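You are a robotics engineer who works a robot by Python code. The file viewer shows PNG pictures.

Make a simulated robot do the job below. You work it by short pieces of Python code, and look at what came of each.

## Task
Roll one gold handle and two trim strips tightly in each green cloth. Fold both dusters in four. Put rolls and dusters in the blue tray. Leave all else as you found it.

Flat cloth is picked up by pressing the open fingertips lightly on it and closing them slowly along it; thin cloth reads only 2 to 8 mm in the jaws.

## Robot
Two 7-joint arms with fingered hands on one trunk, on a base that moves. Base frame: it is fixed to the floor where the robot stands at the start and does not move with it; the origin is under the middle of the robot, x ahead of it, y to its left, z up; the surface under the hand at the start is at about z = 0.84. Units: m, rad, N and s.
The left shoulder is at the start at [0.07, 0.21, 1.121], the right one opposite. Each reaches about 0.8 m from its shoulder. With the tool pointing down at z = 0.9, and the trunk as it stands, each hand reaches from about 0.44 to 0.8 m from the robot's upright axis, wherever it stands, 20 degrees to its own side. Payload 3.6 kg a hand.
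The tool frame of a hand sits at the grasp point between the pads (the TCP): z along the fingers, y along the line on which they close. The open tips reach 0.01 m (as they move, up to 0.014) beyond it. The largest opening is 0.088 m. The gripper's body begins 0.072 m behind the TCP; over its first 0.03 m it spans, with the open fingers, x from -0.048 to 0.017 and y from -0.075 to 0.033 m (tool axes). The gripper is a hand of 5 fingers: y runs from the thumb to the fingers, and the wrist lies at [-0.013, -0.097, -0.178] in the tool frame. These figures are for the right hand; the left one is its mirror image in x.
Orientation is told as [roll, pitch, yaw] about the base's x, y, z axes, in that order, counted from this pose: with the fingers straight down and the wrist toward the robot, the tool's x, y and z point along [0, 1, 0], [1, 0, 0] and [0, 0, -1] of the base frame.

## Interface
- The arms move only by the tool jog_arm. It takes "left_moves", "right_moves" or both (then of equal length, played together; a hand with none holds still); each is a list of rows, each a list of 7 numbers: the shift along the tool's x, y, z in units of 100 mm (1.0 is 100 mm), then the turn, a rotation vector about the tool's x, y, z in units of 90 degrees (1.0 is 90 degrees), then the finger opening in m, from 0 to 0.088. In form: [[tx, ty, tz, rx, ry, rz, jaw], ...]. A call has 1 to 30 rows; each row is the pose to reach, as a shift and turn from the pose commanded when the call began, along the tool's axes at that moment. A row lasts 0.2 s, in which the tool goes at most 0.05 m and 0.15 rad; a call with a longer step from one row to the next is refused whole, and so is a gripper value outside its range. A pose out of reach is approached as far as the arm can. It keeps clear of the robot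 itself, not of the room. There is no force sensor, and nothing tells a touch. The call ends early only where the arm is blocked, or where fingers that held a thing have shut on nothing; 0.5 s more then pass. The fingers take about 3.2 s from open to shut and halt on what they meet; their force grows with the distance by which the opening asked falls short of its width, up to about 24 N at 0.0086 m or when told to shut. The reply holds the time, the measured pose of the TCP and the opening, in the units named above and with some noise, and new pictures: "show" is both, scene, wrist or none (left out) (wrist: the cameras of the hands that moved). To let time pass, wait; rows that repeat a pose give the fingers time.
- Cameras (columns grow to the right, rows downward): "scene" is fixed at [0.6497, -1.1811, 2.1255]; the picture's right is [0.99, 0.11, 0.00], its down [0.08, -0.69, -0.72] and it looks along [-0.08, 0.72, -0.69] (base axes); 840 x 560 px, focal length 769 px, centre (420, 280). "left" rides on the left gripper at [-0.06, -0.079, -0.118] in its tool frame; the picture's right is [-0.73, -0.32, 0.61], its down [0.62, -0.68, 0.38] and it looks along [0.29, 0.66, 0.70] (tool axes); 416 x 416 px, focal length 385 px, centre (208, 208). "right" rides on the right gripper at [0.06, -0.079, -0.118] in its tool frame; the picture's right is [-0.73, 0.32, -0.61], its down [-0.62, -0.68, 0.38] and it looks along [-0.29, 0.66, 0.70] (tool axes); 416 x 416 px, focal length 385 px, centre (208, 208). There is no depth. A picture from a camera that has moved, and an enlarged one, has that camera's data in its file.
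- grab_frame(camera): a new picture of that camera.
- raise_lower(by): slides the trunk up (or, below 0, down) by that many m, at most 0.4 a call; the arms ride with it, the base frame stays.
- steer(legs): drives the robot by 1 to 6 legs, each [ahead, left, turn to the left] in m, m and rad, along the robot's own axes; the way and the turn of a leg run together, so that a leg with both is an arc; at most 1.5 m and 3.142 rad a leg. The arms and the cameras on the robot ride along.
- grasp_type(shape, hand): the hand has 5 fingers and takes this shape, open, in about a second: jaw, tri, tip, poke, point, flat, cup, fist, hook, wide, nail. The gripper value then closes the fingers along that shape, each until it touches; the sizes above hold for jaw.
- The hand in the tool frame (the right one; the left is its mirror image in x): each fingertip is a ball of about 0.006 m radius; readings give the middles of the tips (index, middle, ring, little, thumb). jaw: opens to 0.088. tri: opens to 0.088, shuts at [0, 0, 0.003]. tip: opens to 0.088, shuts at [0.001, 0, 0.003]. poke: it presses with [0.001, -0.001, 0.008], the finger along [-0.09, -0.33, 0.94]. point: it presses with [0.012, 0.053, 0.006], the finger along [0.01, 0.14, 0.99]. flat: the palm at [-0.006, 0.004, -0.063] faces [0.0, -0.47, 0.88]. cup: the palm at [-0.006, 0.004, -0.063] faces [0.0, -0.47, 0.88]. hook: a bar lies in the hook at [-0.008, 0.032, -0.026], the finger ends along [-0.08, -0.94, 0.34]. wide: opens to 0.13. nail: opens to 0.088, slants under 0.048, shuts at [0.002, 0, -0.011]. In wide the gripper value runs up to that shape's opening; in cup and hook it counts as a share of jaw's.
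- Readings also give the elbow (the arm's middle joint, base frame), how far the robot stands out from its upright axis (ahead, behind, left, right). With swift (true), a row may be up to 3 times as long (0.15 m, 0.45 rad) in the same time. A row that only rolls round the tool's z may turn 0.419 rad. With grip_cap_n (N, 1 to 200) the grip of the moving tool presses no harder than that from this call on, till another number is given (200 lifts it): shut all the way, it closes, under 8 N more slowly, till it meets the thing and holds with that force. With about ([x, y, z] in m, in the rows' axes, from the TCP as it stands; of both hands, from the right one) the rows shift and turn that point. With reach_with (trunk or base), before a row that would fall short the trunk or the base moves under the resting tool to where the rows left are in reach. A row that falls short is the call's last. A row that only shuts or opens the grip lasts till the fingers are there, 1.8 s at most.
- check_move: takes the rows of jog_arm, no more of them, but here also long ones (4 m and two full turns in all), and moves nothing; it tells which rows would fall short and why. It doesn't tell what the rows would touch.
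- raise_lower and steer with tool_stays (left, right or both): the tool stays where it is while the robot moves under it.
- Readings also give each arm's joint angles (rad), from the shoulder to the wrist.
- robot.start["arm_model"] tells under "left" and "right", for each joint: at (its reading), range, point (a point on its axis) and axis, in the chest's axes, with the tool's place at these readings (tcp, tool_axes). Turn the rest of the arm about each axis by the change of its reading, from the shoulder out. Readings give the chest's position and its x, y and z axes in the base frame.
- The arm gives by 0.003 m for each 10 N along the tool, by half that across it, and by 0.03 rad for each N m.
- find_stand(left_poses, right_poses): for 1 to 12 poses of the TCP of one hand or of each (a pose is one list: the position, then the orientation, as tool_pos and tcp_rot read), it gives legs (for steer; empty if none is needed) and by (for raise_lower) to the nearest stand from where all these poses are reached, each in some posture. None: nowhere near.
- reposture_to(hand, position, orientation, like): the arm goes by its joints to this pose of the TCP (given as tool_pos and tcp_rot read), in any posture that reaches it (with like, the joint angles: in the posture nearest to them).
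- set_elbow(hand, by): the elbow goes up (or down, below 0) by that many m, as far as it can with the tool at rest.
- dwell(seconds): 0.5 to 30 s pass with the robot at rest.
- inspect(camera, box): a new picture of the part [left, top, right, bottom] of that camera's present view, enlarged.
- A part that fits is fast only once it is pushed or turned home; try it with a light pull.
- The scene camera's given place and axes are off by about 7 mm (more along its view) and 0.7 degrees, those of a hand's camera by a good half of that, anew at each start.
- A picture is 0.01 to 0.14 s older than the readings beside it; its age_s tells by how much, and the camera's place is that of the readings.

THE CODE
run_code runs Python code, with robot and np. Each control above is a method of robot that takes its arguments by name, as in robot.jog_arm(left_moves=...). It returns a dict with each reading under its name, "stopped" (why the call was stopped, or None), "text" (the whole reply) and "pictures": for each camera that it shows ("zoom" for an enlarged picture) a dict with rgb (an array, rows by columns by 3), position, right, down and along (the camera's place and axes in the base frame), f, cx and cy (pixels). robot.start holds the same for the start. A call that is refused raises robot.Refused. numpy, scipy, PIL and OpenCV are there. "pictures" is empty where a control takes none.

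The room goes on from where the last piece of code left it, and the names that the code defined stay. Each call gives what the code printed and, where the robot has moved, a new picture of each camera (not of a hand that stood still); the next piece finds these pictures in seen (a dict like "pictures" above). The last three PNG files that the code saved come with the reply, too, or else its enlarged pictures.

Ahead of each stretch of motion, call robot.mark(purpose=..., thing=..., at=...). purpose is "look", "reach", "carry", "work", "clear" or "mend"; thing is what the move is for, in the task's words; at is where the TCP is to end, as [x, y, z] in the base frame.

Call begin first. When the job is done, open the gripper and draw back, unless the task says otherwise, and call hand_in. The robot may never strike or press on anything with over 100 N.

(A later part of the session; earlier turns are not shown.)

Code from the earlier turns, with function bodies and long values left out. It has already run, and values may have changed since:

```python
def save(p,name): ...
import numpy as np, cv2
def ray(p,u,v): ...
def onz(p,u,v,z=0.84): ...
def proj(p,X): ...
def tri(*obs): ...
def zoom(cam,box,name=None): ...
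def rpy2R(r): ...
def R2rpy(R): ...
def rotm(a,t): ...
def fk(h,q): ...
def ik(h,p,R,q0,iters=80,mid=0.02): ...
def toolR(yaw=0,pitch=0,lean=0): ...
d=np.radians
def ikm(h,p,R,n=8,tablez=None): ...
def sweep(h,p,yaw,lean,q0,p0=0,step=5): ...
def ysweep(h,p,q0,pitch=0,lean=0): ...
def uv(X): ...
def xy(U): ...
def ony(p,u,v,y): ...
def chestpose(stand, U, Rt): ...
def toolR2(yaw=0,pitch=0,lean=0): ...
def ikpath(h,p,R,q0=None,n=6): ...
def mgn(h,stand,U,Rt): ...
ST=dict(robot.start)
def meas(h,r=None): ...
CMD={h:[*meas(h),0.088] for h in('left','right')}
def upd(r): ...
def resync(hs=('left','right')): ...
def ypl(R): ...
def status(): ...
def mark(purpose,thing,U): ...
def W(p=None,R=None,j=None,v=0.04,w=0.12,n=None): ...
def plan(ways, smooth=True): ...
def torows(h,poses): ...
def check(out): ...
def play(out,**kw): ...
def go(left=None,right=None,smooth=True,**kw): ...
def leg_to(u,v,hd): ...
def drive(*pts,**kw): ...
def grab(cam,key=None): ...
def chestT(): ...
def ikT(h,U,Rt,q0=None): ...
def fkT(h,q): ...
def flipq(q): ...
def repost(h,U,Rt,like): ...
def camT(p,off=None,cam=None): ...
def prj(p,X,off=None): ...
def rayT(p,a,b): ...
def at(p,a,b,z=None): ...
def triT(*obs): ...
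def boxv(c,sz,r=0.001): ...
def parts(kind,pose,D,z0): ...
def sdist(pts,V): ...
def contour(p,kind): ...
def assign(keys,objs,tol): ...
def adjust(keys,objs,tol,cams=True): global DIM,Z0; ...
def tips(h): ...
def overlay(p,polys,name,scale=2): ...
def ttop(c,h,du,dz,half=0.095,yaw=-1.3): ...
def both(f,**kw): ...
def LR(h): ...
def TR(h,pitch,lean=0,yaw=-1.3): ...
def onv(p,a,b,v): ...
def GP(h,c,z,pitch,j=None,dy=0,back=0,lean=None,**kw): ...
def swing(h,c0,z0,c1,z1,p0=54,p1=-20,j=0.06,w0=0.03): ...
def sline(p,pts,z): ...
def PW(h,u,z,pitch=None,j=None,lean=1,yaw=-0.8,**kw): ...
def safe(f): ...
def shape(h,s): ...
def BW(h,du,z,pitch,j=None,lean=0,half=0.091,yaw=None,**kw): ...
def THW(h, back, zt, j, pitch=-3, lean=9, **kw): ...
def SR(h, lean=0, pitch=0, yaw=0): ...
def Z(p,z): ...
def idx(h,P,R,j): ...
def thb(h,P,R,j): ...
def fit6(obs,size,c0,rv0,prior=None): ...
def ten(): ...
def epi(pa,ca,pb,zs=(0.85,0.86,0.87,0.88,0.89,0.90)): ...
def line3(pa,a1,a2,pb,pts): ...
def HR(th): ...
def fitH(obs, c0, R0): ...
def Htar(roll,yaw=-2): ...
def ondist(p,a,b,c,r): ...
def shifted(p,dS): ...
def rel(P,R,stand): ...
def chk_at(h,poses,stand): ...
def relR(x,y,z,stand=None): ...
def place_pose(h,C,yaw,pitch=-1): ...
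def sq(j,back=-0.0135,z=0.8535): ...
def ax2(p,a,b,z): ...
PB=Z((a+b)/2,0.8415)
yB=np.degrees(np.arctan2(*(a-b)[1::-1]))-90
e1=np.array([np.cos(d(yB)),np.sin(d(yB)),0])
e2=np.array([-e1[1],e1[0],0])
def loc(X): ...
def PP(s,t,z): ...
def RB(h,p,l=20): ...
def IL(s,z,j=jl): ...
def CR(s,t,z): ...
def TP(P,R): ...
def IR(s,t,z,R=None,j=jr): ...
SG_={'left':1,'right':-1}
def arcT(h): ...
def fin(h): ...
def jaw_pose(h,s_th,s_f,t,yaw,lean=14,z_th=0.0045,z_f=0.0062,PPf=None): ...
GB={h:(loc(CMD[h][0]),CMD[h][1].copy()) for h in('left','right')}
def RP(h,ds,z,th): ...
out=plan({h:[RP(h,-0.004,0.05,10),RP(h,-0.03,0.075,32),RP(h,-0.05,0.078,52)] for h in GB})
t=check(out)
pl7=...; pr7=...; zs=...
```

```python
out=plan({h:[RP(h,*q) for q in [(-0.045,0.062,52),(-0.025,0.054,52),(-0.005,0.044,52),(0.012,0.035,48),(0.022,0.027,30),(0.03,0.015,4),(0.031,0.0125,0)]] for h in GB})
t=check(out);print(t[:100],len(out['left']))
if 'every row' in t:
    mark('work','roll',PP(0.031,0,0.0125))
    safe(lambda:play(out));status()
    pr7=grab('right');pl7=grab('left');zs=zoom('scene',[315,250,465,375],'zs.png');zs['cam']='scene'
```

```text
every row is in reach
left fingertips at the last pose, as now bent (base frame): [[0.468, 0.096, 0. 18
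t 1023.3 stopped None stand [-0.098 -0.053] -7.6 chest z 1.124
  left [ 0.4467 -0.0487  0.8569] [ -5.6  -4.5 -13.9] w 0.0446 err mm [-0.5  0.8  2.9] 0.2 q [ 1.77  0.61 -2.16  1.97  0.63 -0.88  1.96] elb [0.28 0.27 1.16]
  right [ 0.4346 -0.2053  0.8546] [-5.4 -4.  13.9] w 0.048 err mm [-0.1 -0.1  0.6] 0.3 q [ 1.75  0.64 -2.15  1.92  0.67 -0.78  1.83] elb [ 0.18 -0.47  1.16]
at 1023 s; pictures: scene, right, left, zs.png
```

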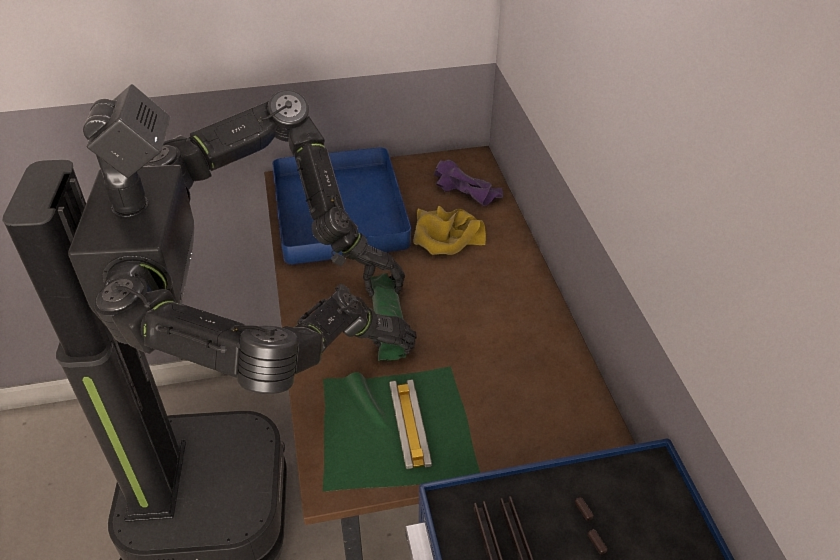

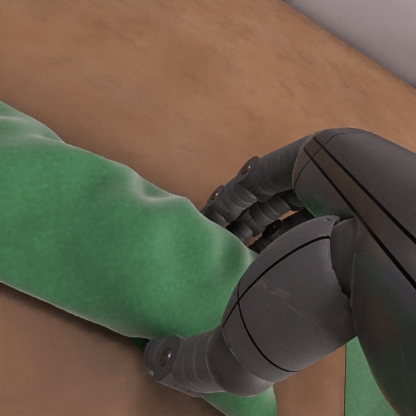

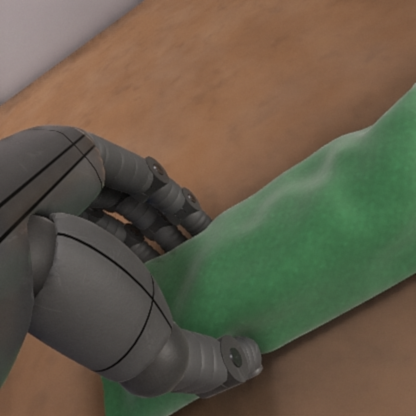

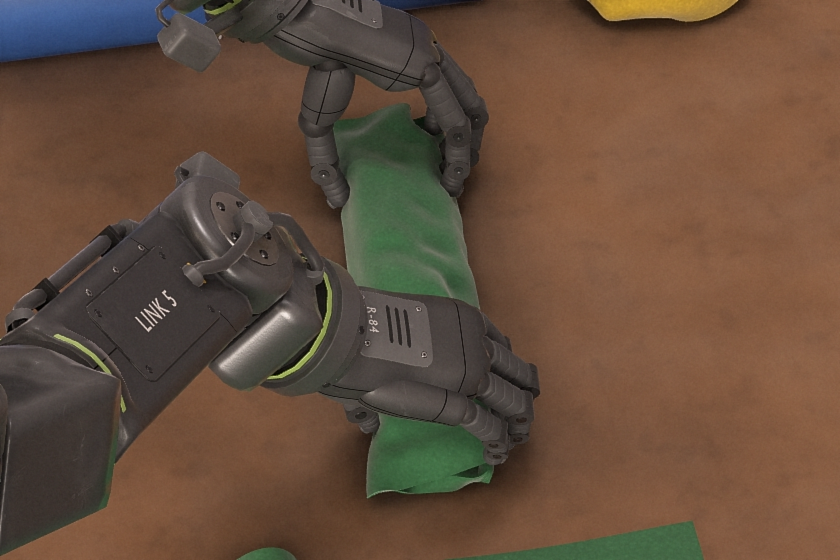

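```python
resync()
mark('clear','roll',PP(0.0,0,0.13))
both(lambda h:[W(j=0.076,n=5)])
both(lambda h:[W(CMD[h][0]+[0,0,0.045],v=0.018),W(PP(-0.03,SG_[h]*0.13,0.135),TR(h,0,15,yB),0.06)])
status()
pr7=grab('right');pl7=grab('left');zs=zoom('scene',[345,265,445,375],'zs.png');zs['cam']='scene'
```

```text
t 1027.3 stopped None stand [-0.098 -0.053] -7.6 chest z 1.1235
  left [0.3952 0.0092 0.9733] [ -6.4  -0.2 -15.2] w 0.0595 err mm [ 0.2 -1.1 -3.2] 0.4 q [ 2.15  0.9  -2.17  2.25  1.08 -0.92  1.66] elb [0.21 0.35 1.23]
  right [ 0.3652 -0.2474  0.9755] [-6.9  0.  15.1] w 0.0608 err mm [ 0.3  0.6 -1. ] 0.3 q [ 2.15  0.92 -2.17  2.22  1.13 -0.88  1.57] elb [ 0.09 -0.52  1.22]
at 1027 s; pictures: scene, right, left, zs.png
```

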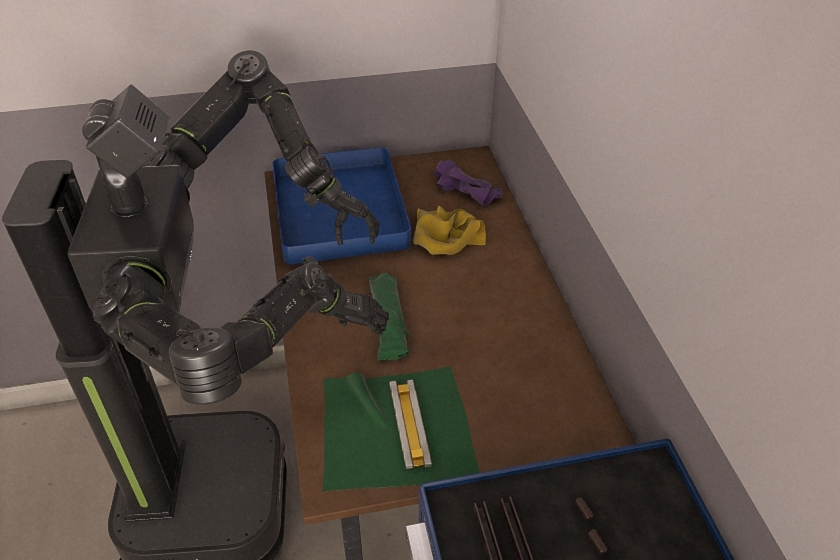

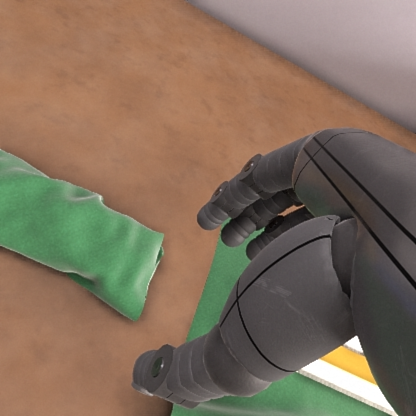

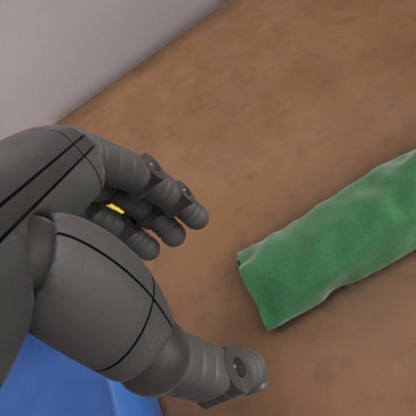

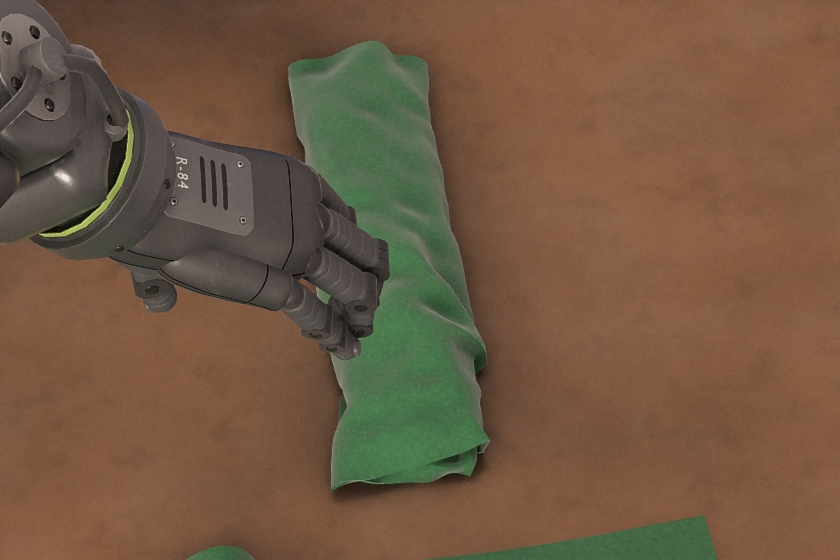

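```python
for a,b in [((290,75),(428,70)),((305,160),(440,170)),((335,370),(486,365)),((333,485),(488,445))]:
    A=at(zs,*a,0.85);B=at(zs,*b,0.85);print(loc(A),loc(B),round((B-A)@e1,4))
print('top',loc(triT((pl7,252,247),(zs,372,42))[0]),loc(triT((pr7,163,234),(zs,485,432))[0]))
ROLLB=dict(PB=PB.copy(),yB=yB)
zA=zoom('scene',[300,355,490,505],'zA.png');zA['cam']='scene'
a=(at(zA,412,102,0.852)+at(zA,477,96,0.852))/2;b=(at(zA,472,413,0.852)+at(zA,543,405,0.852))/2
PA=Z((a+b)/2,0.8415);yA=np.degrees(np.arctan2(*(a-b)[1::-1]))-90;print(PA,yA)
PB=PA;yB=yA;e1=np.array([np.cos(d(yB)),np.sin(d(yB)),0]);e2=np.array([-e1[1],e1[0],0]);MB=np.c_[e1,e2,[0,0,1]]
for q in [(629,43),(680,200),(720,370),(737,438),(152,88),(157,250),(150,508),(400,488)]: print(q,loc(at(zA,*q,0.8415)))
stand=(-0.10,-0.385,-2.5)
for nm,poses in dict(far=[(0.098,0.006,8)],flip=[(0.098,0.006,8),(0.03,0.075,-15),(-0.035,0.03,-45)],near=[(-0.165,0.006,0)],fin=[(-0.165,0.006,0),(-0.03,0.14,10),(0.095,0.015,10)]).items():
    w={h:[W(*rel(PP(s,t,z),SR(h,l,-1,yB),stand)) for s,z,l in poses] for h,t in(('left',0.10),('right',-0.085))}
    print(nm,check(plan(w))[:200].replace('\n',' '))
```

```text
[-0.0061  0.1254  0.0085] [0.0594 0.1223 0.0085] 0.0654
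[-0.0024  0.0679  0.0085] [0.0594 0.0551 0.0085] 0.0618
[ 0.0031 -0.0636  0.0085] [ 0.0695 -0.0674  0.0085] 0.0664
[-0.002  -0.1293  0.0085] [ 0.0661 -0.1136  0.0085] 0.0681
top [0.0341 0.1125 0.0403] [ 0.0644 -0.1138  0.0168]
[ 0.4265 -0.4238  0.8415] -2.5117735116996442
(629, 43) [ 0.1137  0.1338 -0.    ]
(680, 200) [ 0.1187  0.0187 -0.    ]
(720, 370) [ 0.1157 -0.0926 -0.    ]
(737, 438) [ 0.1151 -0.1342 -0.    ]
(152, 88) [-0.1631  0.1484 -0.    ]
(157, 250) [-0.1701  0.0353 -0.    ]
(150, 508) [-0.1873 -0.1223 -0.    ]
(400, 488) [-0.0609 -0.1329  0.    ]
far every row is in reach left fingertips at the last pose, as now bent (base frame): [[0.525, 0.084, 0.843], [0.539, 0.086, 0.842], [0.553, 0.088, 0.843], [0.567, 0.09, 0.852], [0.516, 0.153, 0.842]] rig
flip every row is in reach left fingertips at the last pose, as now bent (base frame): [[0.398, 0.059, 0.863], [0.408, 0.06, 0.874], [0.415, 0.061, 0.886], [0.417, 0.06, 0.903], [0.389, 0.128, 0.867]] righ
near every row is in reach left fingertips at the last pose, as now bent (base frame): [[0.267, 0.034, 0.841], [0.281, 0.036, 0.842], [0.295, 0.037, 0.845], [0.308, 0.039, 0.856], [0.259, 0.102, 0.841]] ri
fin every row is in reach left fingertips at the last pose, as now bent (base frame): [[0.522, 0.084, 0.852], [0.536, 0.085, 0.851], [0.55, 0.087, 0.851], [0.564, 0.089, 0.86], [0.513, 0.152, 0.851]] righ
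at 1027 s; pictures: scene, zA.png
```

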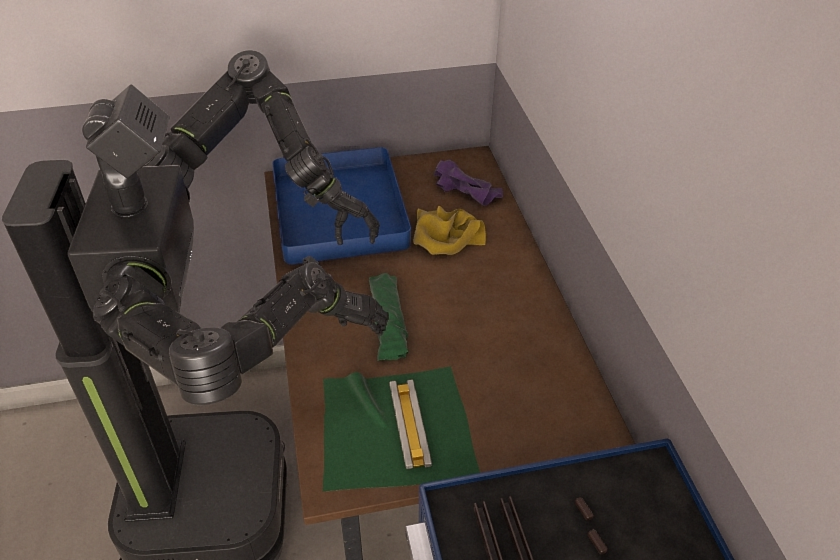

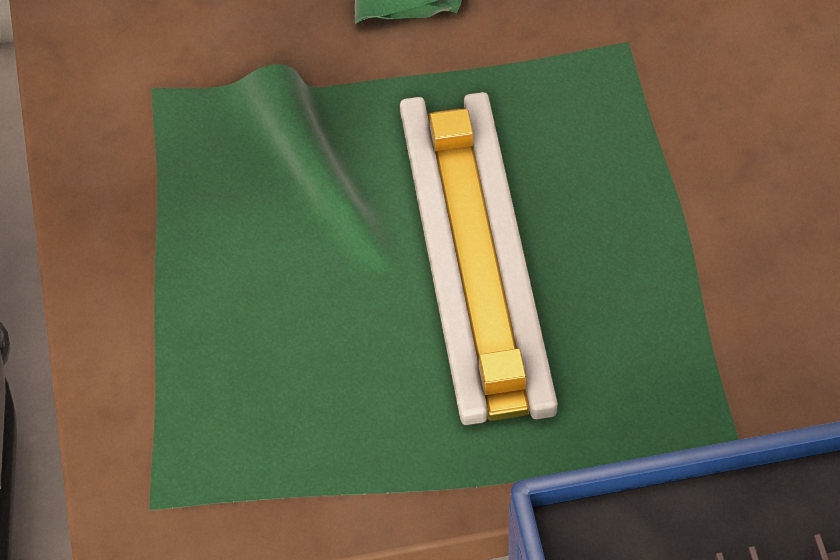

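```python
mark('reach','green cloth far edge',PP(0.10,0,0.006))
drive(stand);shape('left','tip');shape('right','tip')
TF={'left':0.102,'right':-0.090}
out=plan({h:[W(PP(0.10,TF[h],0.06),SR(h,8,-1,yB),0.04,w=0.14)] for h in TF})
t=check(out);print(t[:200])
if 'every row' in t:
    play(out);status()
    pr7=grab('right');pl7=grab('left');zs=zoom('scene',[400,380,560,520],'zs.png');zs['cam']='scene'
    p,R=meas('right');print('wrist',p+R@[-0.013,-0.097,-0.178],'cam',p+R@[0.06,-0.079,-0.118])
```

```text
left tip 0.0787 [[-0.0013, 0.0472, 0.0031], [0.008, -0.0023, -0.0373], [0.0206, -0.006, -0.0432], [0.0312, -0.0071, -0.0465], [0.0004, -0.0499, 0.001]]
right tip 0.0787 [[-0.0005, 0.0494, 0.0015], [-0.0081, -0.0027, -0.0383], [-0.0209, -0.0057, -0.0427], [-0.0316, -0.0083, -0.0468], [0.0001, -0.0496, 0.0003]]
every row is in reach
left fingertips at the last pose, as now bent (base frame): [[0.62, -0.187, 0.9], [0.619, -0.133, 0.94], [0.631, -0.126, 0.944], [0.641, -0.122, 0.949], [0.593, -0.091, 0.9]]
rig
t 1034.8 stopped None stand [-0.1   -0.385] -2.6 chest z 1.1238
  left [ 0.5324 -0.3258  0.902 ] [-92.3  -1.5  -8. ] w 0.0381 err mm [1.5 0.5 0.5] 0.5 q [ 1.54  0.2  -1.78  0.49  2.44 -1.4  -1.35] elb [ 0.29 -0.16  1.11]
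  right [ 0.5239 -0.5178  0.9021] [87.5 -0.9  7.9] w 0.04 err mm [1.4 0.3 0.6] 0.2 q [ 1.57  0.22 -1.89  0.5   2.53 -1.4  -1.39] elb [ 0.26 -0.65  1.11]
wrist [ 0.5568 -0.6191  1.075 ] cam [ 0.4772 -0.5968  1.026 ]
at 1035 s; pictures: scene, right, left, zs.png
```

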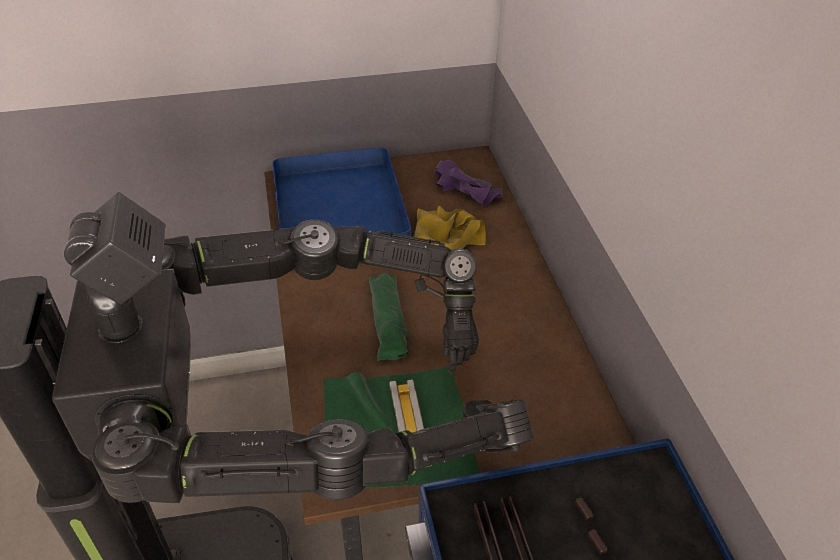

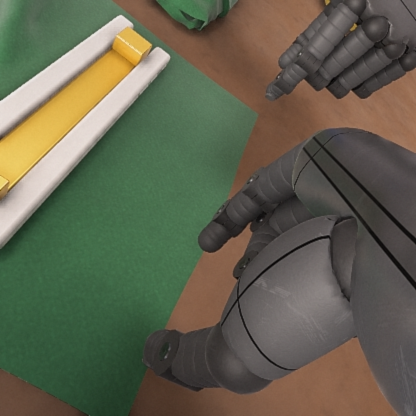

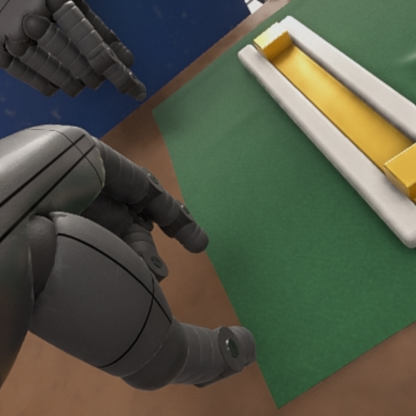

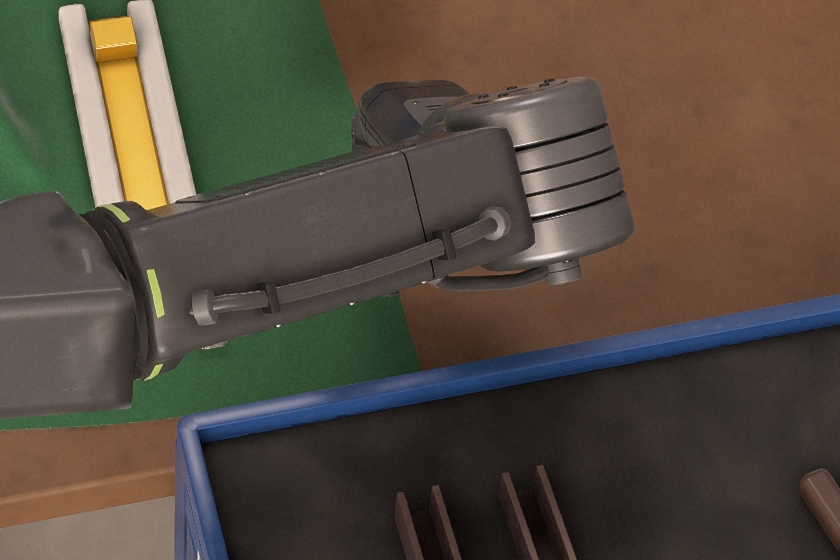

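```python
for q in [(258,115),(235,175),(165,325),(128,416)]: print(q,loc(at(pr7,*q,0.8405)))
for q in [(152,110),(185,205),(210,258),(278,408)]: print(q,loc(at(pl7,*q,0.8405)))
SF={'left':0.1005,'right':0.1015};TF={'left':0.100,'right':-0.087}
out=plan({h:[W(PP(SF[h],TF[h],0.02),SR(h,8,-1 if h=='left' else -0.5,yB),0.038,v=0.02),W(PP(SF[h],TF[h],0.0056),v=0.007),W(PP(SF[h],TF[h]-SG_[h]*0.008,0.0056),j=0.0,n=9),W(n=2)] for h in SF},smooth=False)
t=check(out);print(t[:100])
if 'every row' in t:
    ok=safe(lambda:play(out,grip_cap_n=13));print(ST['left_grip_width'],ST['right_grip_width'],ten())
    TT={h:TF[h]-SG_[h]*0.007 for h in SF}
    mark('work','green cloth far flap',PP(0.03,0,0.07))
    if ok: safe(lambda:both(lambda h:[W(PP(s,TT[h],z),SR(h,l,-1,yB),v=0.012) for s,z,l in [(0.098,0.02,7),(0.085,0.046,2)]]))
    status()
    pr6=grab('right');pl6=grab('left')
```

```text
(258, 115) [ 0.1144  0.1325 -0.001 ]
(235, 175) [ 0.1173  0.0471 -0.001 ]
(165, 325) [ 0.1152 -0.0834 -0.001 ]
(128, 416) [ 0.1168 -0.1289 -0.001 ]
(152, 110) [ 0.1162 -0.1309 -0.001 ]
(185, 205) [ 0.1203 -0.0033 -0.001 ]
(210, 258) [ 0.1179  0.047  -0.001 ]
(278, 408) [ 0.1147  0.1374 -0.001 ]
left hand would fall short: row 6 (row 6: joint 5, 6 at its end (1 is at the shoulder); short by 0.0
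at 1035 s; pictures: scene
```

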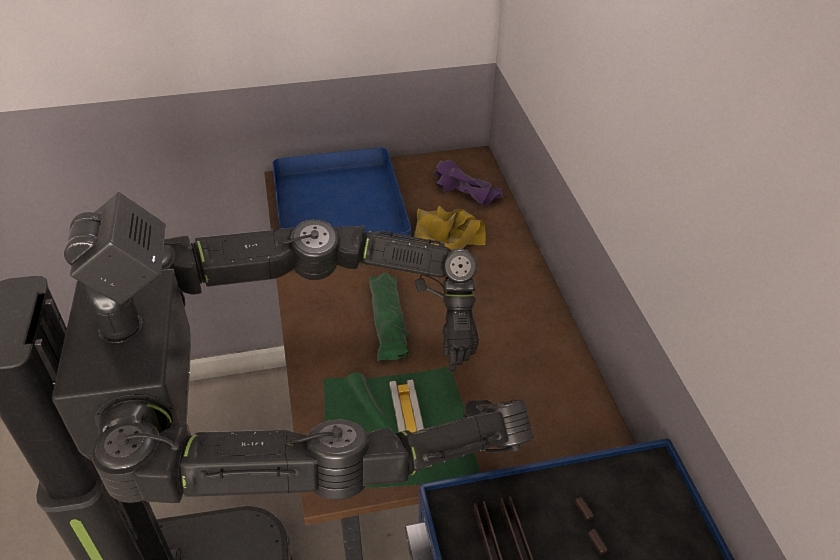

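```python
for ln in (5,3,0):
    out=plan({h:[W(PP(SF[h],TF[h],0.02),SR(h,ln,-1 if h=='left' else -0.5,yB),0.038,v=0.02),W(PP(SF[h],TF[h],0.0056),v=0.007),W(PP(SF[h],TF[h]-SG_[h]*0.008,0.0056),j=0.0,n=9),W(n=2)] for h in SF},smooth=False)
    t=check(out);print(ln,t[:100])
    if 'every row' in t: break
if 'every row' in t:
    ok=safe(lambda:play(out,grip_cap_n=13));print(ST['left_grip_width'],ST['right_grip_width'],ten())
    TT={h:TF[h]-SG_[h]*0.007 for h in SF}
    mark('work','green cloth far flap',PP(0.03,0,0.07))
    if ok: safe(lambda:both(lambda h:[W(PP(s,TT[h],z),SR(h,l,-1,yB),v=0.012) for s,z,l in [(0.098,0.02,ln),(0.085,0.046,-3)]]))
    status()
    pr6=grab('right');pl6=grab('left')
```

```text
5 every row is in reach
left fingertips at the last pose, as now bent (base frame): [[0.617, -0.174, 0
0.0105 0.0096 [array([2.2, 0.1, 1.5]), array([1.7, 0. , 1.3])]
t 1041.6 stopped None stand [-0.1   -0.385] -2.6 chest z 1.1225
  left [ 0.5165 -0.3341  0.8874] [-92.6  -0.9   2.9] w 0.0099 err mm [ 0.9  0.5 -0.1] 0.1 q [ 1.6   0.44 -1.84  1.05  2.33 -1.   -1.23] elb [ 0.27 -0.09  1.12]
  right [ 0.5088 -0.5068  0.8871] [87.7 -1.  -3. ] w 0.0062 err mm [ 0.8  0.7 -0.4] 0.2 q [ 1.61  0.47 -1.87  1.06  2.37 -1.01 -1.28] elb [ 0.24 -0.72  1.13]
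at 1042 s; pictures: scene, right, left
```

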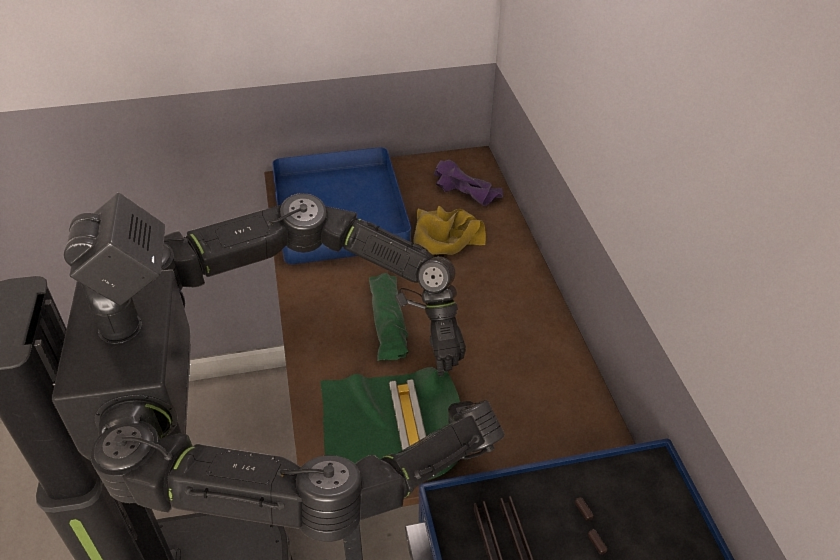

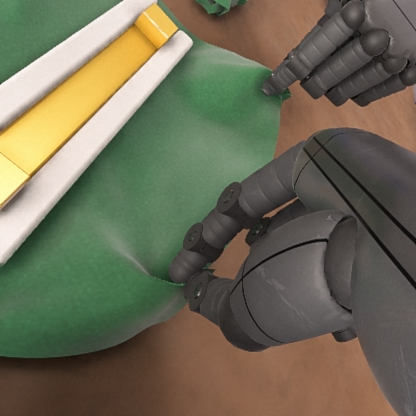

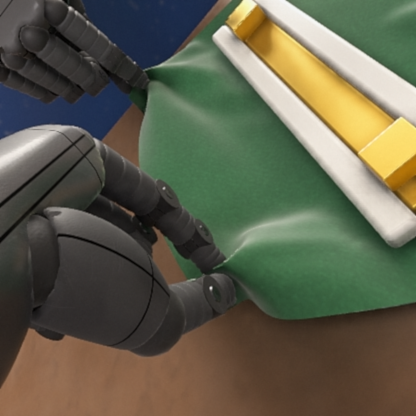

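```python
TT={'left':0.097,'right':-0.085}
def flipA(h): 
    o=[]
    for s,z,l in [(0.06,0.066,-10),(0.025,0.074,-20),(-0.012,0.063,-32),(-0.03,0.042,-42),(-0.036,0.025,-48)]:
        R=SR(h,l,-1,yB);o.append(W(TP(PP(s,TT[h],z),R),R,v=0.015,w=0.1))
    return o
out=plan({h:flipA(h) for h in TT});t=check(out);print(t[:200])
if 'every row' in t:
    mark('work','green cloth far flap',PP(-0.036,0,0.025))
    safe(lambda:play(out));status()
    pr6=grab('right');pl6=grab('left');zs=zoom('scene',[330,355,490,490],'zs.png');zs['cam']='scene'
```

```text
every row is in reach
left fingertips at the last pose, as now bent (base frame): [[0.476, -0.191, 0.864], [0.444, -0.189, 0.906], [0.448, -0.186, 0.921], [0.452, -0.185, 0.931], [0.474, -0.18, 0.866]
t 1045.0 stopped None stand [-0.1   -0.385] -2.6 chest z 1.126
  left [ 0.3925 -0.3243  0.8687] [-93.4  -0.6  47.9] w 0.0099 err mm [-0.1  0.9  0.2] 0.2 q [ 1.4   0.95 -1.85  2.2   0.32 -0.54  0.06] elb [0.19 0.05 1.08]
  right [ 0.3843 -0.5062  0.8681] [ 88.3  -0.5 -47.8] w 0.0043 err mm [-0.3  0.9 -0.4] 0.3 q [ 1.4   1.01 -1.85  2.21  0.35 -0.49  0.  ] elb [ 0.13 -0.85  1.09]
at 1045 s; pictures: scene, right, left, zs.png
```

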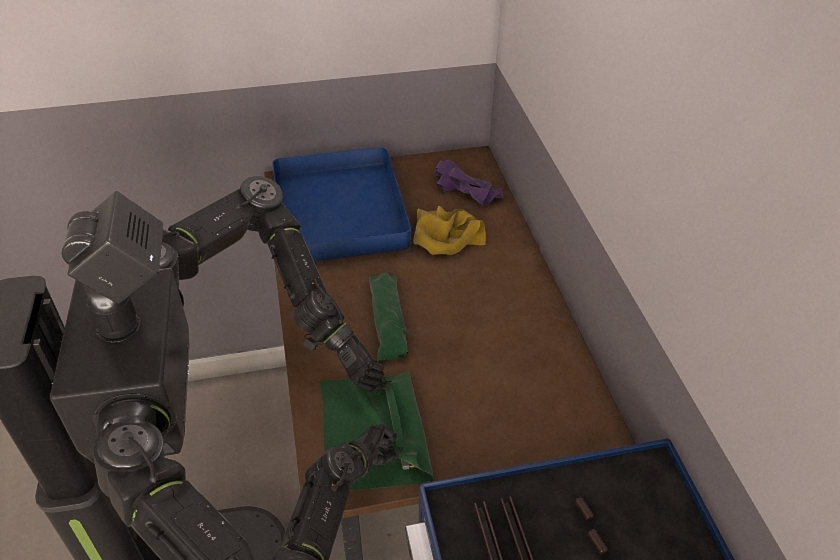

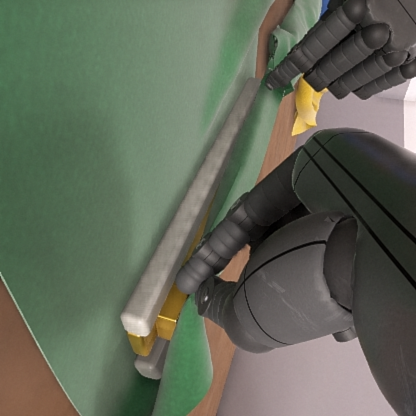

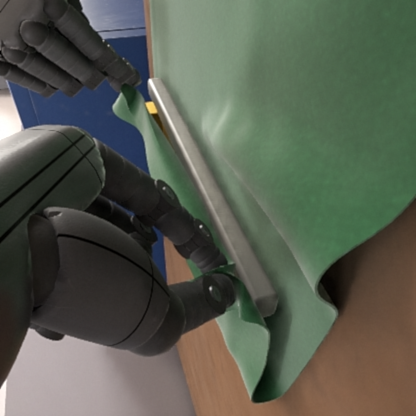

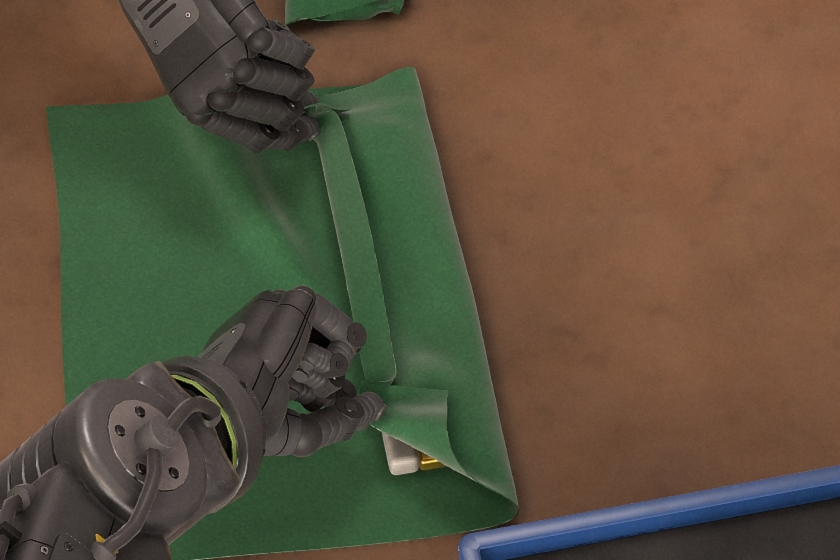

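```python
print([loc(at(zs,*q,0.849)) for q in [(417,75),(455,260),(490,400),(517,505)]],loc(at(zs,402,462,0.852)))
mark('clear','green cloth far flap',PP(-0.06,0,0.05))
both(lambda h:[W(CMD[h][0]+[0,0,-0.004],j=0.022,n=3)])
out=plan({h:[W(CMD[h][0]-e1*0.02+[0,0,0.008],v=0.01),W(PP(-0.10,TT[h],0.06),SR(h,-25,-1,yB),0.038,v=0.025),W(PP(-0.155,0.11 if h=='left' else -0.09,0.055),SR(h,-8,-1,yB),v=0.025)] for h in TT})
t=check(out);print(t[:200])
if 'every row' in t:
    mark('reach','green cloth near edge',PP(-0.16,0,0.006))
    safe(lambda:play(out));status()
    pr6=grab('right');pl6=grab('left');zs=zoom('scene',[310,355,490,505],'zs.png');zs['cam']='scene'
```

```text
[array([0.0202, 0.1254, 0.0075]), array([0.0194, 0.0073, 0.0075]), array([ 0.0218, -0.0749,  0.0075]), array([ 0.0238, -0.1327,  0.0075])] [-0.025  -0.1029  0.0105]
every row is in reach
left fingertips at the last pose, as now bent (base frame): [[0.365, -0.22, 0.894], [0.36, -0.199, 0.938], [0.371, -0.192, 0.946], [0.38, -0.189, 0.952], [0.355, -0.186, 0.894]]

t 1049.0 stopped None stand [-0.1   -0.385] -2.6 chest z 1.1243
  left [ 0.2768 -0.3065  0.8965] [-92.7  -1.1   8.1] w 0.0375 err mm [ 0.3  0.7 -0. ] 0.1 q [ 1.84  1.   -2.07  2.32  1.6  -0.6  -0.39] elb [0.17 0.06 1.16]
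  right [ 0.2677 -0.5065  0.8967] [87.7 -0.9 -8. ] w 0.0378 err mm [-0.   0.4  0.2] 0.1 q [ 1.86  1.03 -2.09  2.32  1.64 -0.61 -0.45] elb [ 0.12 -0.86  1.16]
at 1049 s; pictures: scene, right, left, zs.png
```

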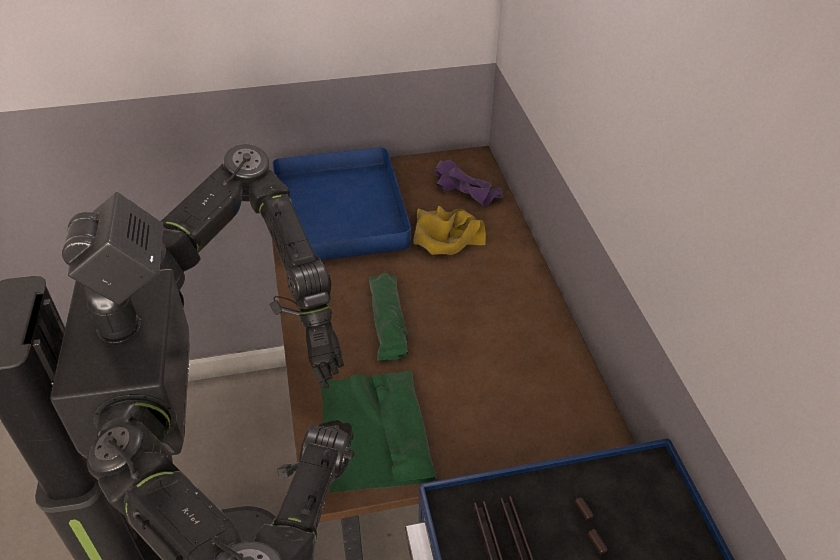

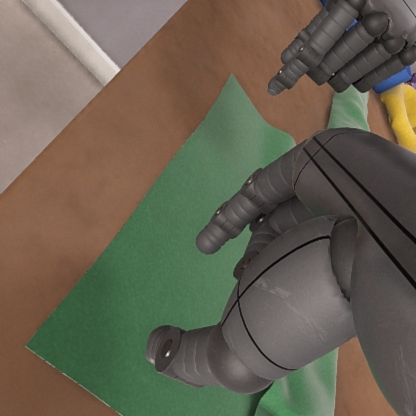

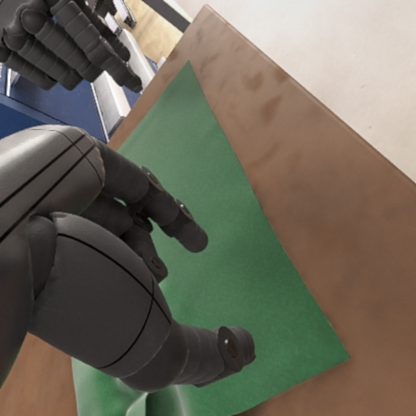

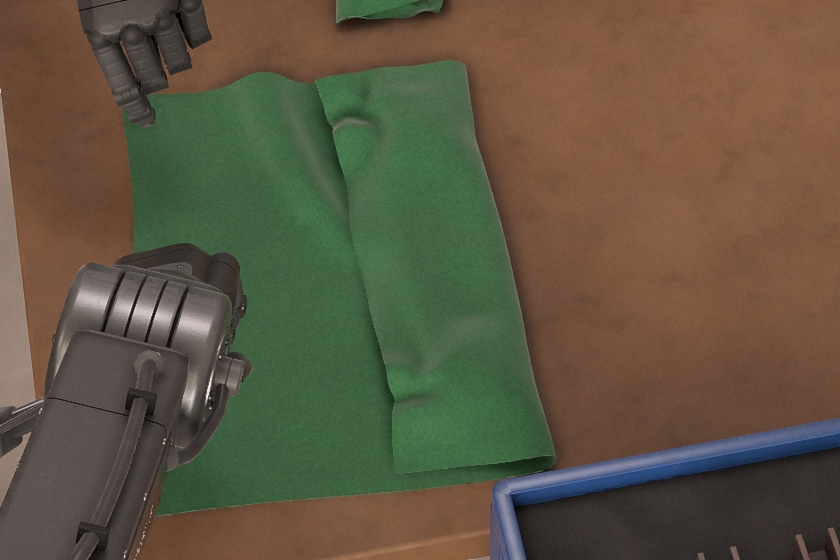

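```python
for q in [(27,347),(75,283),(130,215),(180,152),(232,73)]: print(q,loc(at(pr6,*q,0.8405)))
for q in [(351,358),(310,295),(270,228),(190,62)]: print(q,loc(at(pl6,*q,0.8405)))
print('front',[loc(at(zs,*q,0.849)) for q in [(467,70),(478,150),(510,280),(530,380),(555,455)]])
print('hem',[loc(at(zs,*q,0.846)) for q in [(316,82),(345,185),(365,290),(388,380),(394,472)]])
```

```text
(27, 347) [-0.1794 -0.128  -0.001 ]
(75, 283) [-0.1779 -0.0954 -0.001 ]
(130, 215) [-0.1739 -0.0465 -0.001 ]
(180, 152) [-0.1689  0.0193 -0.001 ]
(232, 73) [-0.1673  0.142  -0.001 ]
(351, 358) [-0.1674  0.1453 -0.001 ]
(310, 295) [-0.166   0.1133 -0.001 ]
(270, 228) [-0.1657  0.0692 -0.001 ]
(190, 62) [-0.1798 -0.1183 -0.001 ]
front [array([0.0269, 0.1224, 0.0075]), array([0.0234, 0.0647, 0.0075]), array([ 0.0254, -0.0243,  0.0075]), array([ 0.0245, -0.0878,  0.0075]), array([ 0.0289, -0.1339,  0.0075])]
hem [array([-0.0595,  0.131 ,  0.0045]), array([-0.0532,  0.0559,  0.0045]), array([-0.0522, -0.0151,  0.0045]), array([-0.0484, -0.073 ,  0.0045]), array([-0.0535, -0.1276,  0.0045])]
at 1049 s; pictures: none, as the robot has not moved
```

```python
S0={'left':(-0.1515,0.112),'right':(-0.1625,-0.094)}
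for ln in (-18,-12,-8):
    def pz(h,t): R=SR(h,ln,-1,yB);return TP(PP(S0[h][0],t,0.0027),R)
    out=plan({h:[W(pz(h,S0[h][1])+[0,0,0.015],SR(h,ln,-1,yB),0.038,v=0.02),W(pz(h,S0[h][1]),v=0.007),W(pz(h,S0[h][1]-SG_[h]*0.006),j=0.0,n=9),W(n=2)] for h in S0},smooth=False)
    t=check(out);print(ln,t[:100])
    if 'every row' in t: break
if 'every row' in t:
    ok=safe(lambda:play(out,grip_cap_n=13));print(ST['left_grip_width'],ST['right_grip_width'],ten())
    TT={'left':0.105,'right':-0.093}
    mark('work','green cloth tail',PP(-0.13,0,0.06))
    if ok: safe(lambda:both(lambda h:[W(PP(S0[h][0]+0.001,TT[h],0.02),v=0.009),W(PP(-0.143,TT[h],0.058),SR(h,ln*0.5,-1,yB),v=0.016)]))
    status()
    pr6=grab('right');pl6=grab('left')
```

```text
-18 every row is in reach
left fingertips at the last pose, as now bent (base frame): [[0.371, -0.23, 0.
0.004 0.0065 [array([-0.5, -0.8,  2.9]), array([-1.2,  0.2,  2.3])]
STOP stopped in row 5 (left hand): the held thing left the tool; the commanded pose is now the measured one [] t: 1056.6
left_tool_pos: [0.3706, -0.205, 0.8905]
left_tcp_rot: [0.199, -0.017, -1.295]
left_grip_width: 0.0
left_shape: tip
left_fingertips: [[-0.0013, 0.005, 0.004], [0.0077, -0.0029, -0.0438], [0.0208, -0.0056, -0.0496], [0.0303, -0.0076, -0.0538], [0.0011, -0.0031, 0.0017]]
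left_joint angles: [1.881, 0.956, -2.143, 2.314, 1.487, -0.529, -0.319]
left_elbow: [0.157, 0.105, 1.169]
right_tool_pos: [0.4227, -0.3965, 0.8907]
right_tcp_rot: [-0.192, -0.018, 1.852]
right_grip_width: 0.0065
right_shape: tip
right_fingertips: [[0.0008, 0.006, 0.0026], [-0.0068, -0.0021, -0.0491], [-0.0212, -0.0044, 
t 1056.6 stopped stopped in row 5 (left hand): the held thing left the tool; the commanded pose is now the measured one stand [-0.1   -0.385] -2.6 chest z 1.1242
  left [ 0.2864 -0.312   0.8905] [-92.7  -1.   11.4] w 0.0 err mm [-1.9  0.7 -9. ] 2.4 q [ 1.88  0.96 -2.14  2.31  1.49 -0.53 -0.32] elb [0.18 0.05 1.17]
  right [ 0.275  -0.5101  0.8907] [ 87.6  -1.  -11. ] w 0.0065 err mm [-4.6  0.3 -8.8] 2.0 q [ 1.84  1.04 -2.1   2.32  1.55 -0.58 -0.43] elb [ 0.12 -0.86  1.16]
t 1056.6 stopped stopped in row 5 (left hand): the held thing left the tool; the commanded pose is now the measured one stand [-0.1   -0.385] -2.6 chest z 1.1242
  left [ 0.2864 -0.312   0.8905] [-92.7  -1.   11.4] w 0.0 err mm [0. 0. 0.] 0.0 q [ 1.88  0.96 -2.14  2.31  1.49 -0.53 -0.32] elb [0.18 0.05 1.17]
  right [ 0.275  -0.5101  0.8907] [ 87.6  -1.  -11. ] w 0.0065 err mm [0. 0. 0.] 0.0 q [ 1.84  1.04 -2.1   2.32  1.55 -0.58 -0.43] elb [ 0.12 -0.86  1.16]
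at 1057 s; pictures: scene, right, left
```

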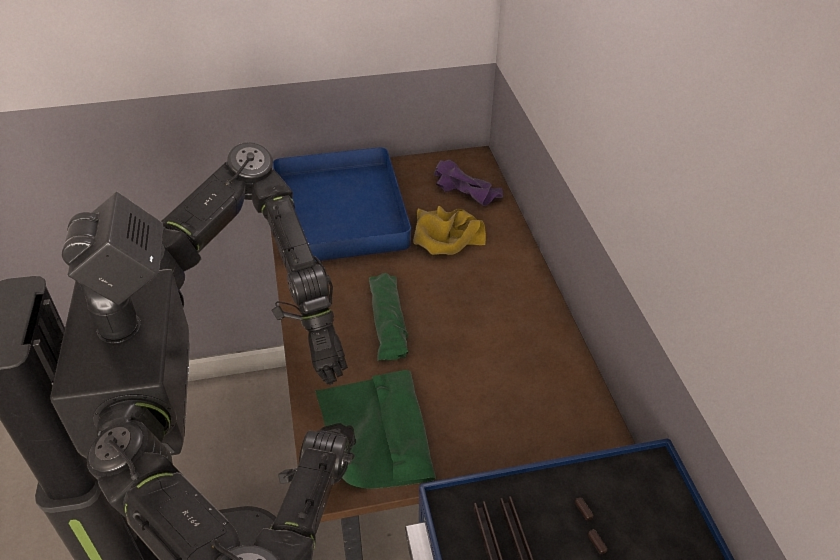

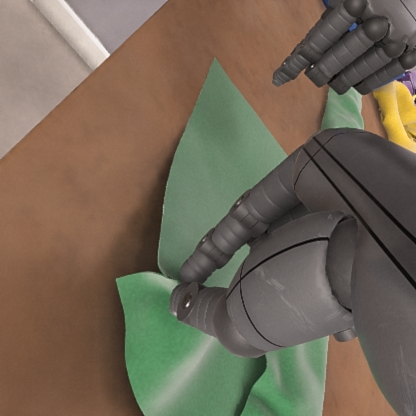

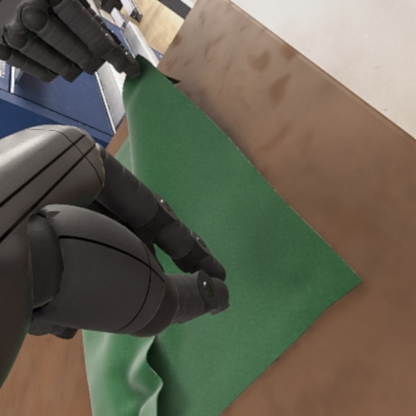

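```python
CMD['left'][2]=0.0;CMD['right'][2]=0.0
for q in [(362,281),(320,237),(280,195),(325,312),(225,410)]: print(q,loc(at(pl6,*q,0.8415)))
print(loc(triT((pl6,362,281),(pr6,215,58))[0]))
```

```text
(362, 281) [-0.1792  0.1217  0.    ]
(320, 237) [-0.1753  0.0939  0.    ]
(280, 195) [-0.1706  0.0597  0.    ]
(325, 312) [-0.1583  0.1221  0.    ]
(225, 410) [-0.0854  0.129   0.    ]
[-0.1781  0.1206 -0.0026]
at 1057 s; pictures: none, as the robot has not moved
```

```python
R=SR('left',-8,-1,yB)
mark('mend','green cloth near edge',PP(-0.158,0.089,0.006))
out=plan({'left':[W(TP(PP(-0.158,0.089,0.02),R),R,0.04,n=4),W(TP(PP(-0.158,0.089,0.003),R),v=0.007),W(TP(PP(-0.158,0.083,0.003),R),j=0.0,n=9),W(n=2)],
  'right':[W(PP(-0.155,-0.087,0.03)),W(),W(),W()]},smooth=False)
t=check(out);print(t[:100])
if 'every row' in t:
    ok=safe(lambda:play(out,grip_cap_n=13));print(ST['left_grip_width'],ST['right_grip_width'],ten())
    TT={'left':0.083,'right':-0.088}
    mark('work','green cloth tail',PP(-0.13,0,0.06))
    if ok: safe(lambda:both(lambda h:[W(PP(-0.154,TT[h],0.028),v=0.009),W(PP(-0.143,TT[h],0.058),SR(h,-6,-1,yB),v=0.016)]))
    status()
    pr6=grab('right');pl6=grab('left')
```

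```text
every row is in reach
left fingertips at the last pose, as now bent (base frame): [[0.365, -0.235, 0
STOP stopped in row 9 (left hand): the held thing left the tool; the commanded pose is now the measured one [] t: 1059.8
left_tool_pos: [0.3627, -0.2273, 0.8511]
left_tcp_rot: [0.138, -0.014, -1.293]
left_grip_width: 0.0341
left_shape: tip
left_fingertips: [[0.0002, 0.0216, 0.0043], [0.0071, -0.0034, -0.0408], [0.0204, -0.0054, -0.0463], [0.0305, -0.0062, -0.0522], [0.0013, -0.028, 0.0037]]
left_joint angles: [1.758, 0.866, -2.147, 2.279, 1.337, -0.492, -0.175]
left_elbow: [0.185, 0.094, 1.149]
right_tool_pos: [0.4142, -0.3931, 0.8715]
right_tcp_rot: [-0.194, -0.018, 1.852]
right_grip_width: 0.0065
right_shape: tip
right_fingertips: [[0.0008, 0.006, 0.0026], [-0.0068, -0.0021, -0.0491], [-0.0212, -0.00
t 1059.8 stopped stopped in row 9 (left hand): the held thing left the tool; the commanded pose is now the measured one stand [-0.1   -0.385] -2.6 chest z 1.1241
  left [ 0.2718 -0.3306  0.8511] [-92.6  -0.8   7.9] w 0.0341 err mm [-0.1  3.3  3.6] 0.2 q [ 1.76  0.87 -2.15  2.28  1.34 -0.49 -0.18] elb [0.21 0.03 1.15]
  right [ 0.2681 -0.5042  0.8715] [ 87.6  -1.  -11.1] w 0.0065 err mm [ 0.2 -0.3  0. ] 0.1 q [ 1.79  1.02 -2.12  2.33  1.42 -0.55 -0.35] elb [ 0.13 -0.85  1.15]
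0.0341 0.0065 [array([0., 0., 0.]), array([0., 0., 0.])]
t 1059.8 stopped stopped in row 9 (left hand): the held thing left the tool; the commanded pose is now the measured one stand [-0.1   -0.385] -2.6 chest z 1.1241
  left [ 0.2718 -0.3306  0.8511] [-92.6  -0.8   7.9] w 0.0341 err mm [0. 0. 0.] 0.0 q [ 1.76  0.87 -2.15  2.28  1.34 -0.49 -0.18] elb [0.21 0.03 1.15]
  right [ 0.2681 -0.5042  0.8715] [ 87.6  -1.  -11.1] w 0.0065 err mm [0. 0. 0.] 0.0 q [ 1.79  1.02 -2.12  2.33  1.42 -0.55 -0.35] elb [ 0.13 -0.85  1.15]
at 1060 s; pictures: scene, right, left
```

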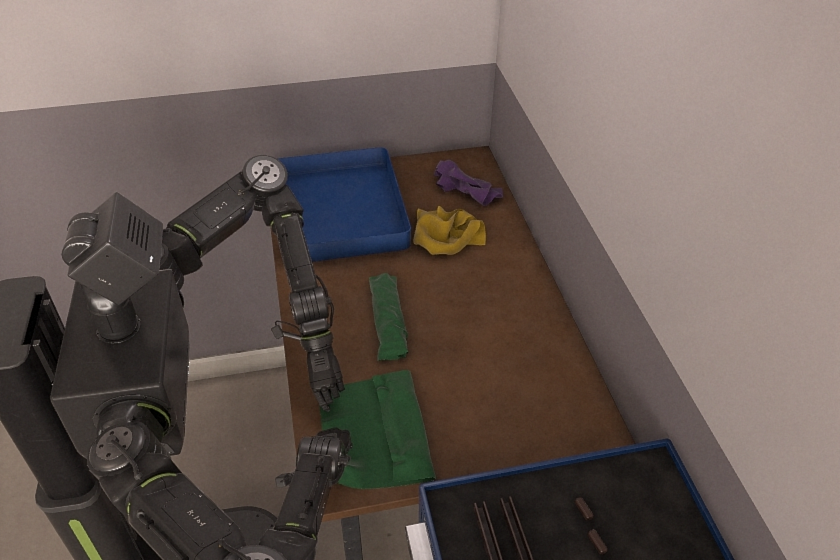

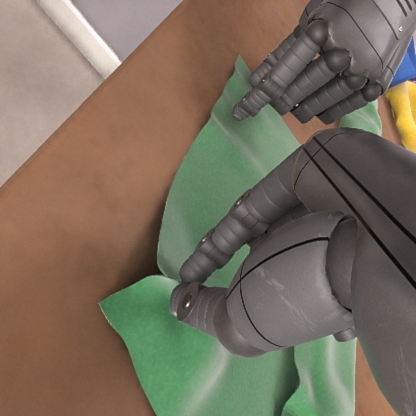

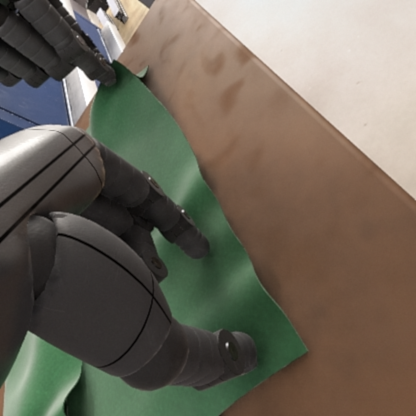

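```python
CMD['left'][2]=0.034;CMD['right'][2]=0.0
p0=Z(CMD['left'][0],0.8493)
ok=safe(lambda:go(left=[W(p0,n=1),W(Z(p0-e2*0.005,0.8482),j=0.0,n=8),W(n=2)],smooth=False,grip_cap_n=13));print(ST['left_grip_width'],ST['right_grip_width'],ten())
TT={'left':0.082,'right':-0.088}
mark('work','green cloth tail',PP(-0.13,0,0.06))
if ok: safe(lambda:both(lambda h:[W(PP(-0.154,TT[h],0.028),v=0.009),W(PP(-0.143,TT[h],0.058),SR(h,-6,-1,yB),v=0.016)]))
status()
pr6=grab('right');pl6=grab('left')
```

```text
STOP stopped in row 2 (left hand): the held thing left the tool; the commanded pose is now the measured one [] t: 1061.8
left_tool_pos: [0.3629, -0.2289, 0.8513]
left_tcp_rot: [0.14, -0.014, -1.295]
left_grip_width: 0.0319
left_shape: tip
left_fingertips: [[0.0002, 0.0216, 0.0043], [0.0071, -0.0034, -0.0408], [0.0204, -0.0054, -0.0463], [0.03, -0.0074, -0.0514], [0.0013, -0.028, 0.0037]]
left_joint angles: [1.752, 0.862, -2.143, 2.279, 1.33, -0.494, -0.166]
left_elbow: [0.186, 0.093, 1.148]
right_tool_pos: [0.4142, -0.3932, 0.8716]
right_tcp_rot: [-0.194, -0.018, 1.852]
right_grip_width: 0.0065
right_shape: tip
right_fingertips: [[0.0008, 0.006, 0.0026], [-0.0068, -0.0021, -0.0491], [-0.0212, -0.0044, 
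t 1061.8 stopped stopped in row 2 (left hand): the held thing left the tool; the commanded pose is now the measured one stand [-0.1   -0.385] -2.6 chest z 1.1242
  left [ 0.2715 -0.3322  0.8513] [-92.7  -0.8   8. ] w 0.0319 err mm [-0.1  3.4  3.1] 0.2 q [ 1.75  0.86 -2.14  2.28  1.33 -0.49 -0.17] elb [0.21 0.03 1.15]
  right [ 0.268  -0.5043  0.8716] [ 87.6  -1.  -11.1] w 0.0065 err mm [-0.  -0.1  0.1] 0.0 q [ 1.79  1.02 -2.12  2.33  1.42 -0.55 -0.35] elb [ 0.13 -0.85  1.15]
0.0319 0.0065 [array([0., 0., 0.]), array([-0. , -0.1,  0.1])]
t 1061.8 stopped stopped in row 2 (left hand): the held thing left the tool; the commanded pose is now the measured one stand [-0.1   -0.385] -2.6 chest z 1.1242
  left [ 0.2715 -0.3322  0.8513] [-92.7  -0.8   8. ] w 0.0319 err mm [0. 0. 0.] 0.0 q [ 1.75  0.86 -2.14  2.28  1.33 -0.49 -0.17] elb [0.21 0.03 1.15]
  right [ 0.268  -0.5043  0.8716] [ 87.6  -1.  -11.1] w 0.0065 err mm [-0.  -0.1  0.1] 0.0 q [ 1.79  1.02 -2.12  2.33  1.42 -0.55 -0.35] elb [ 0.13 -0.85  1.15]
at 1062 s; pictures: scene
```

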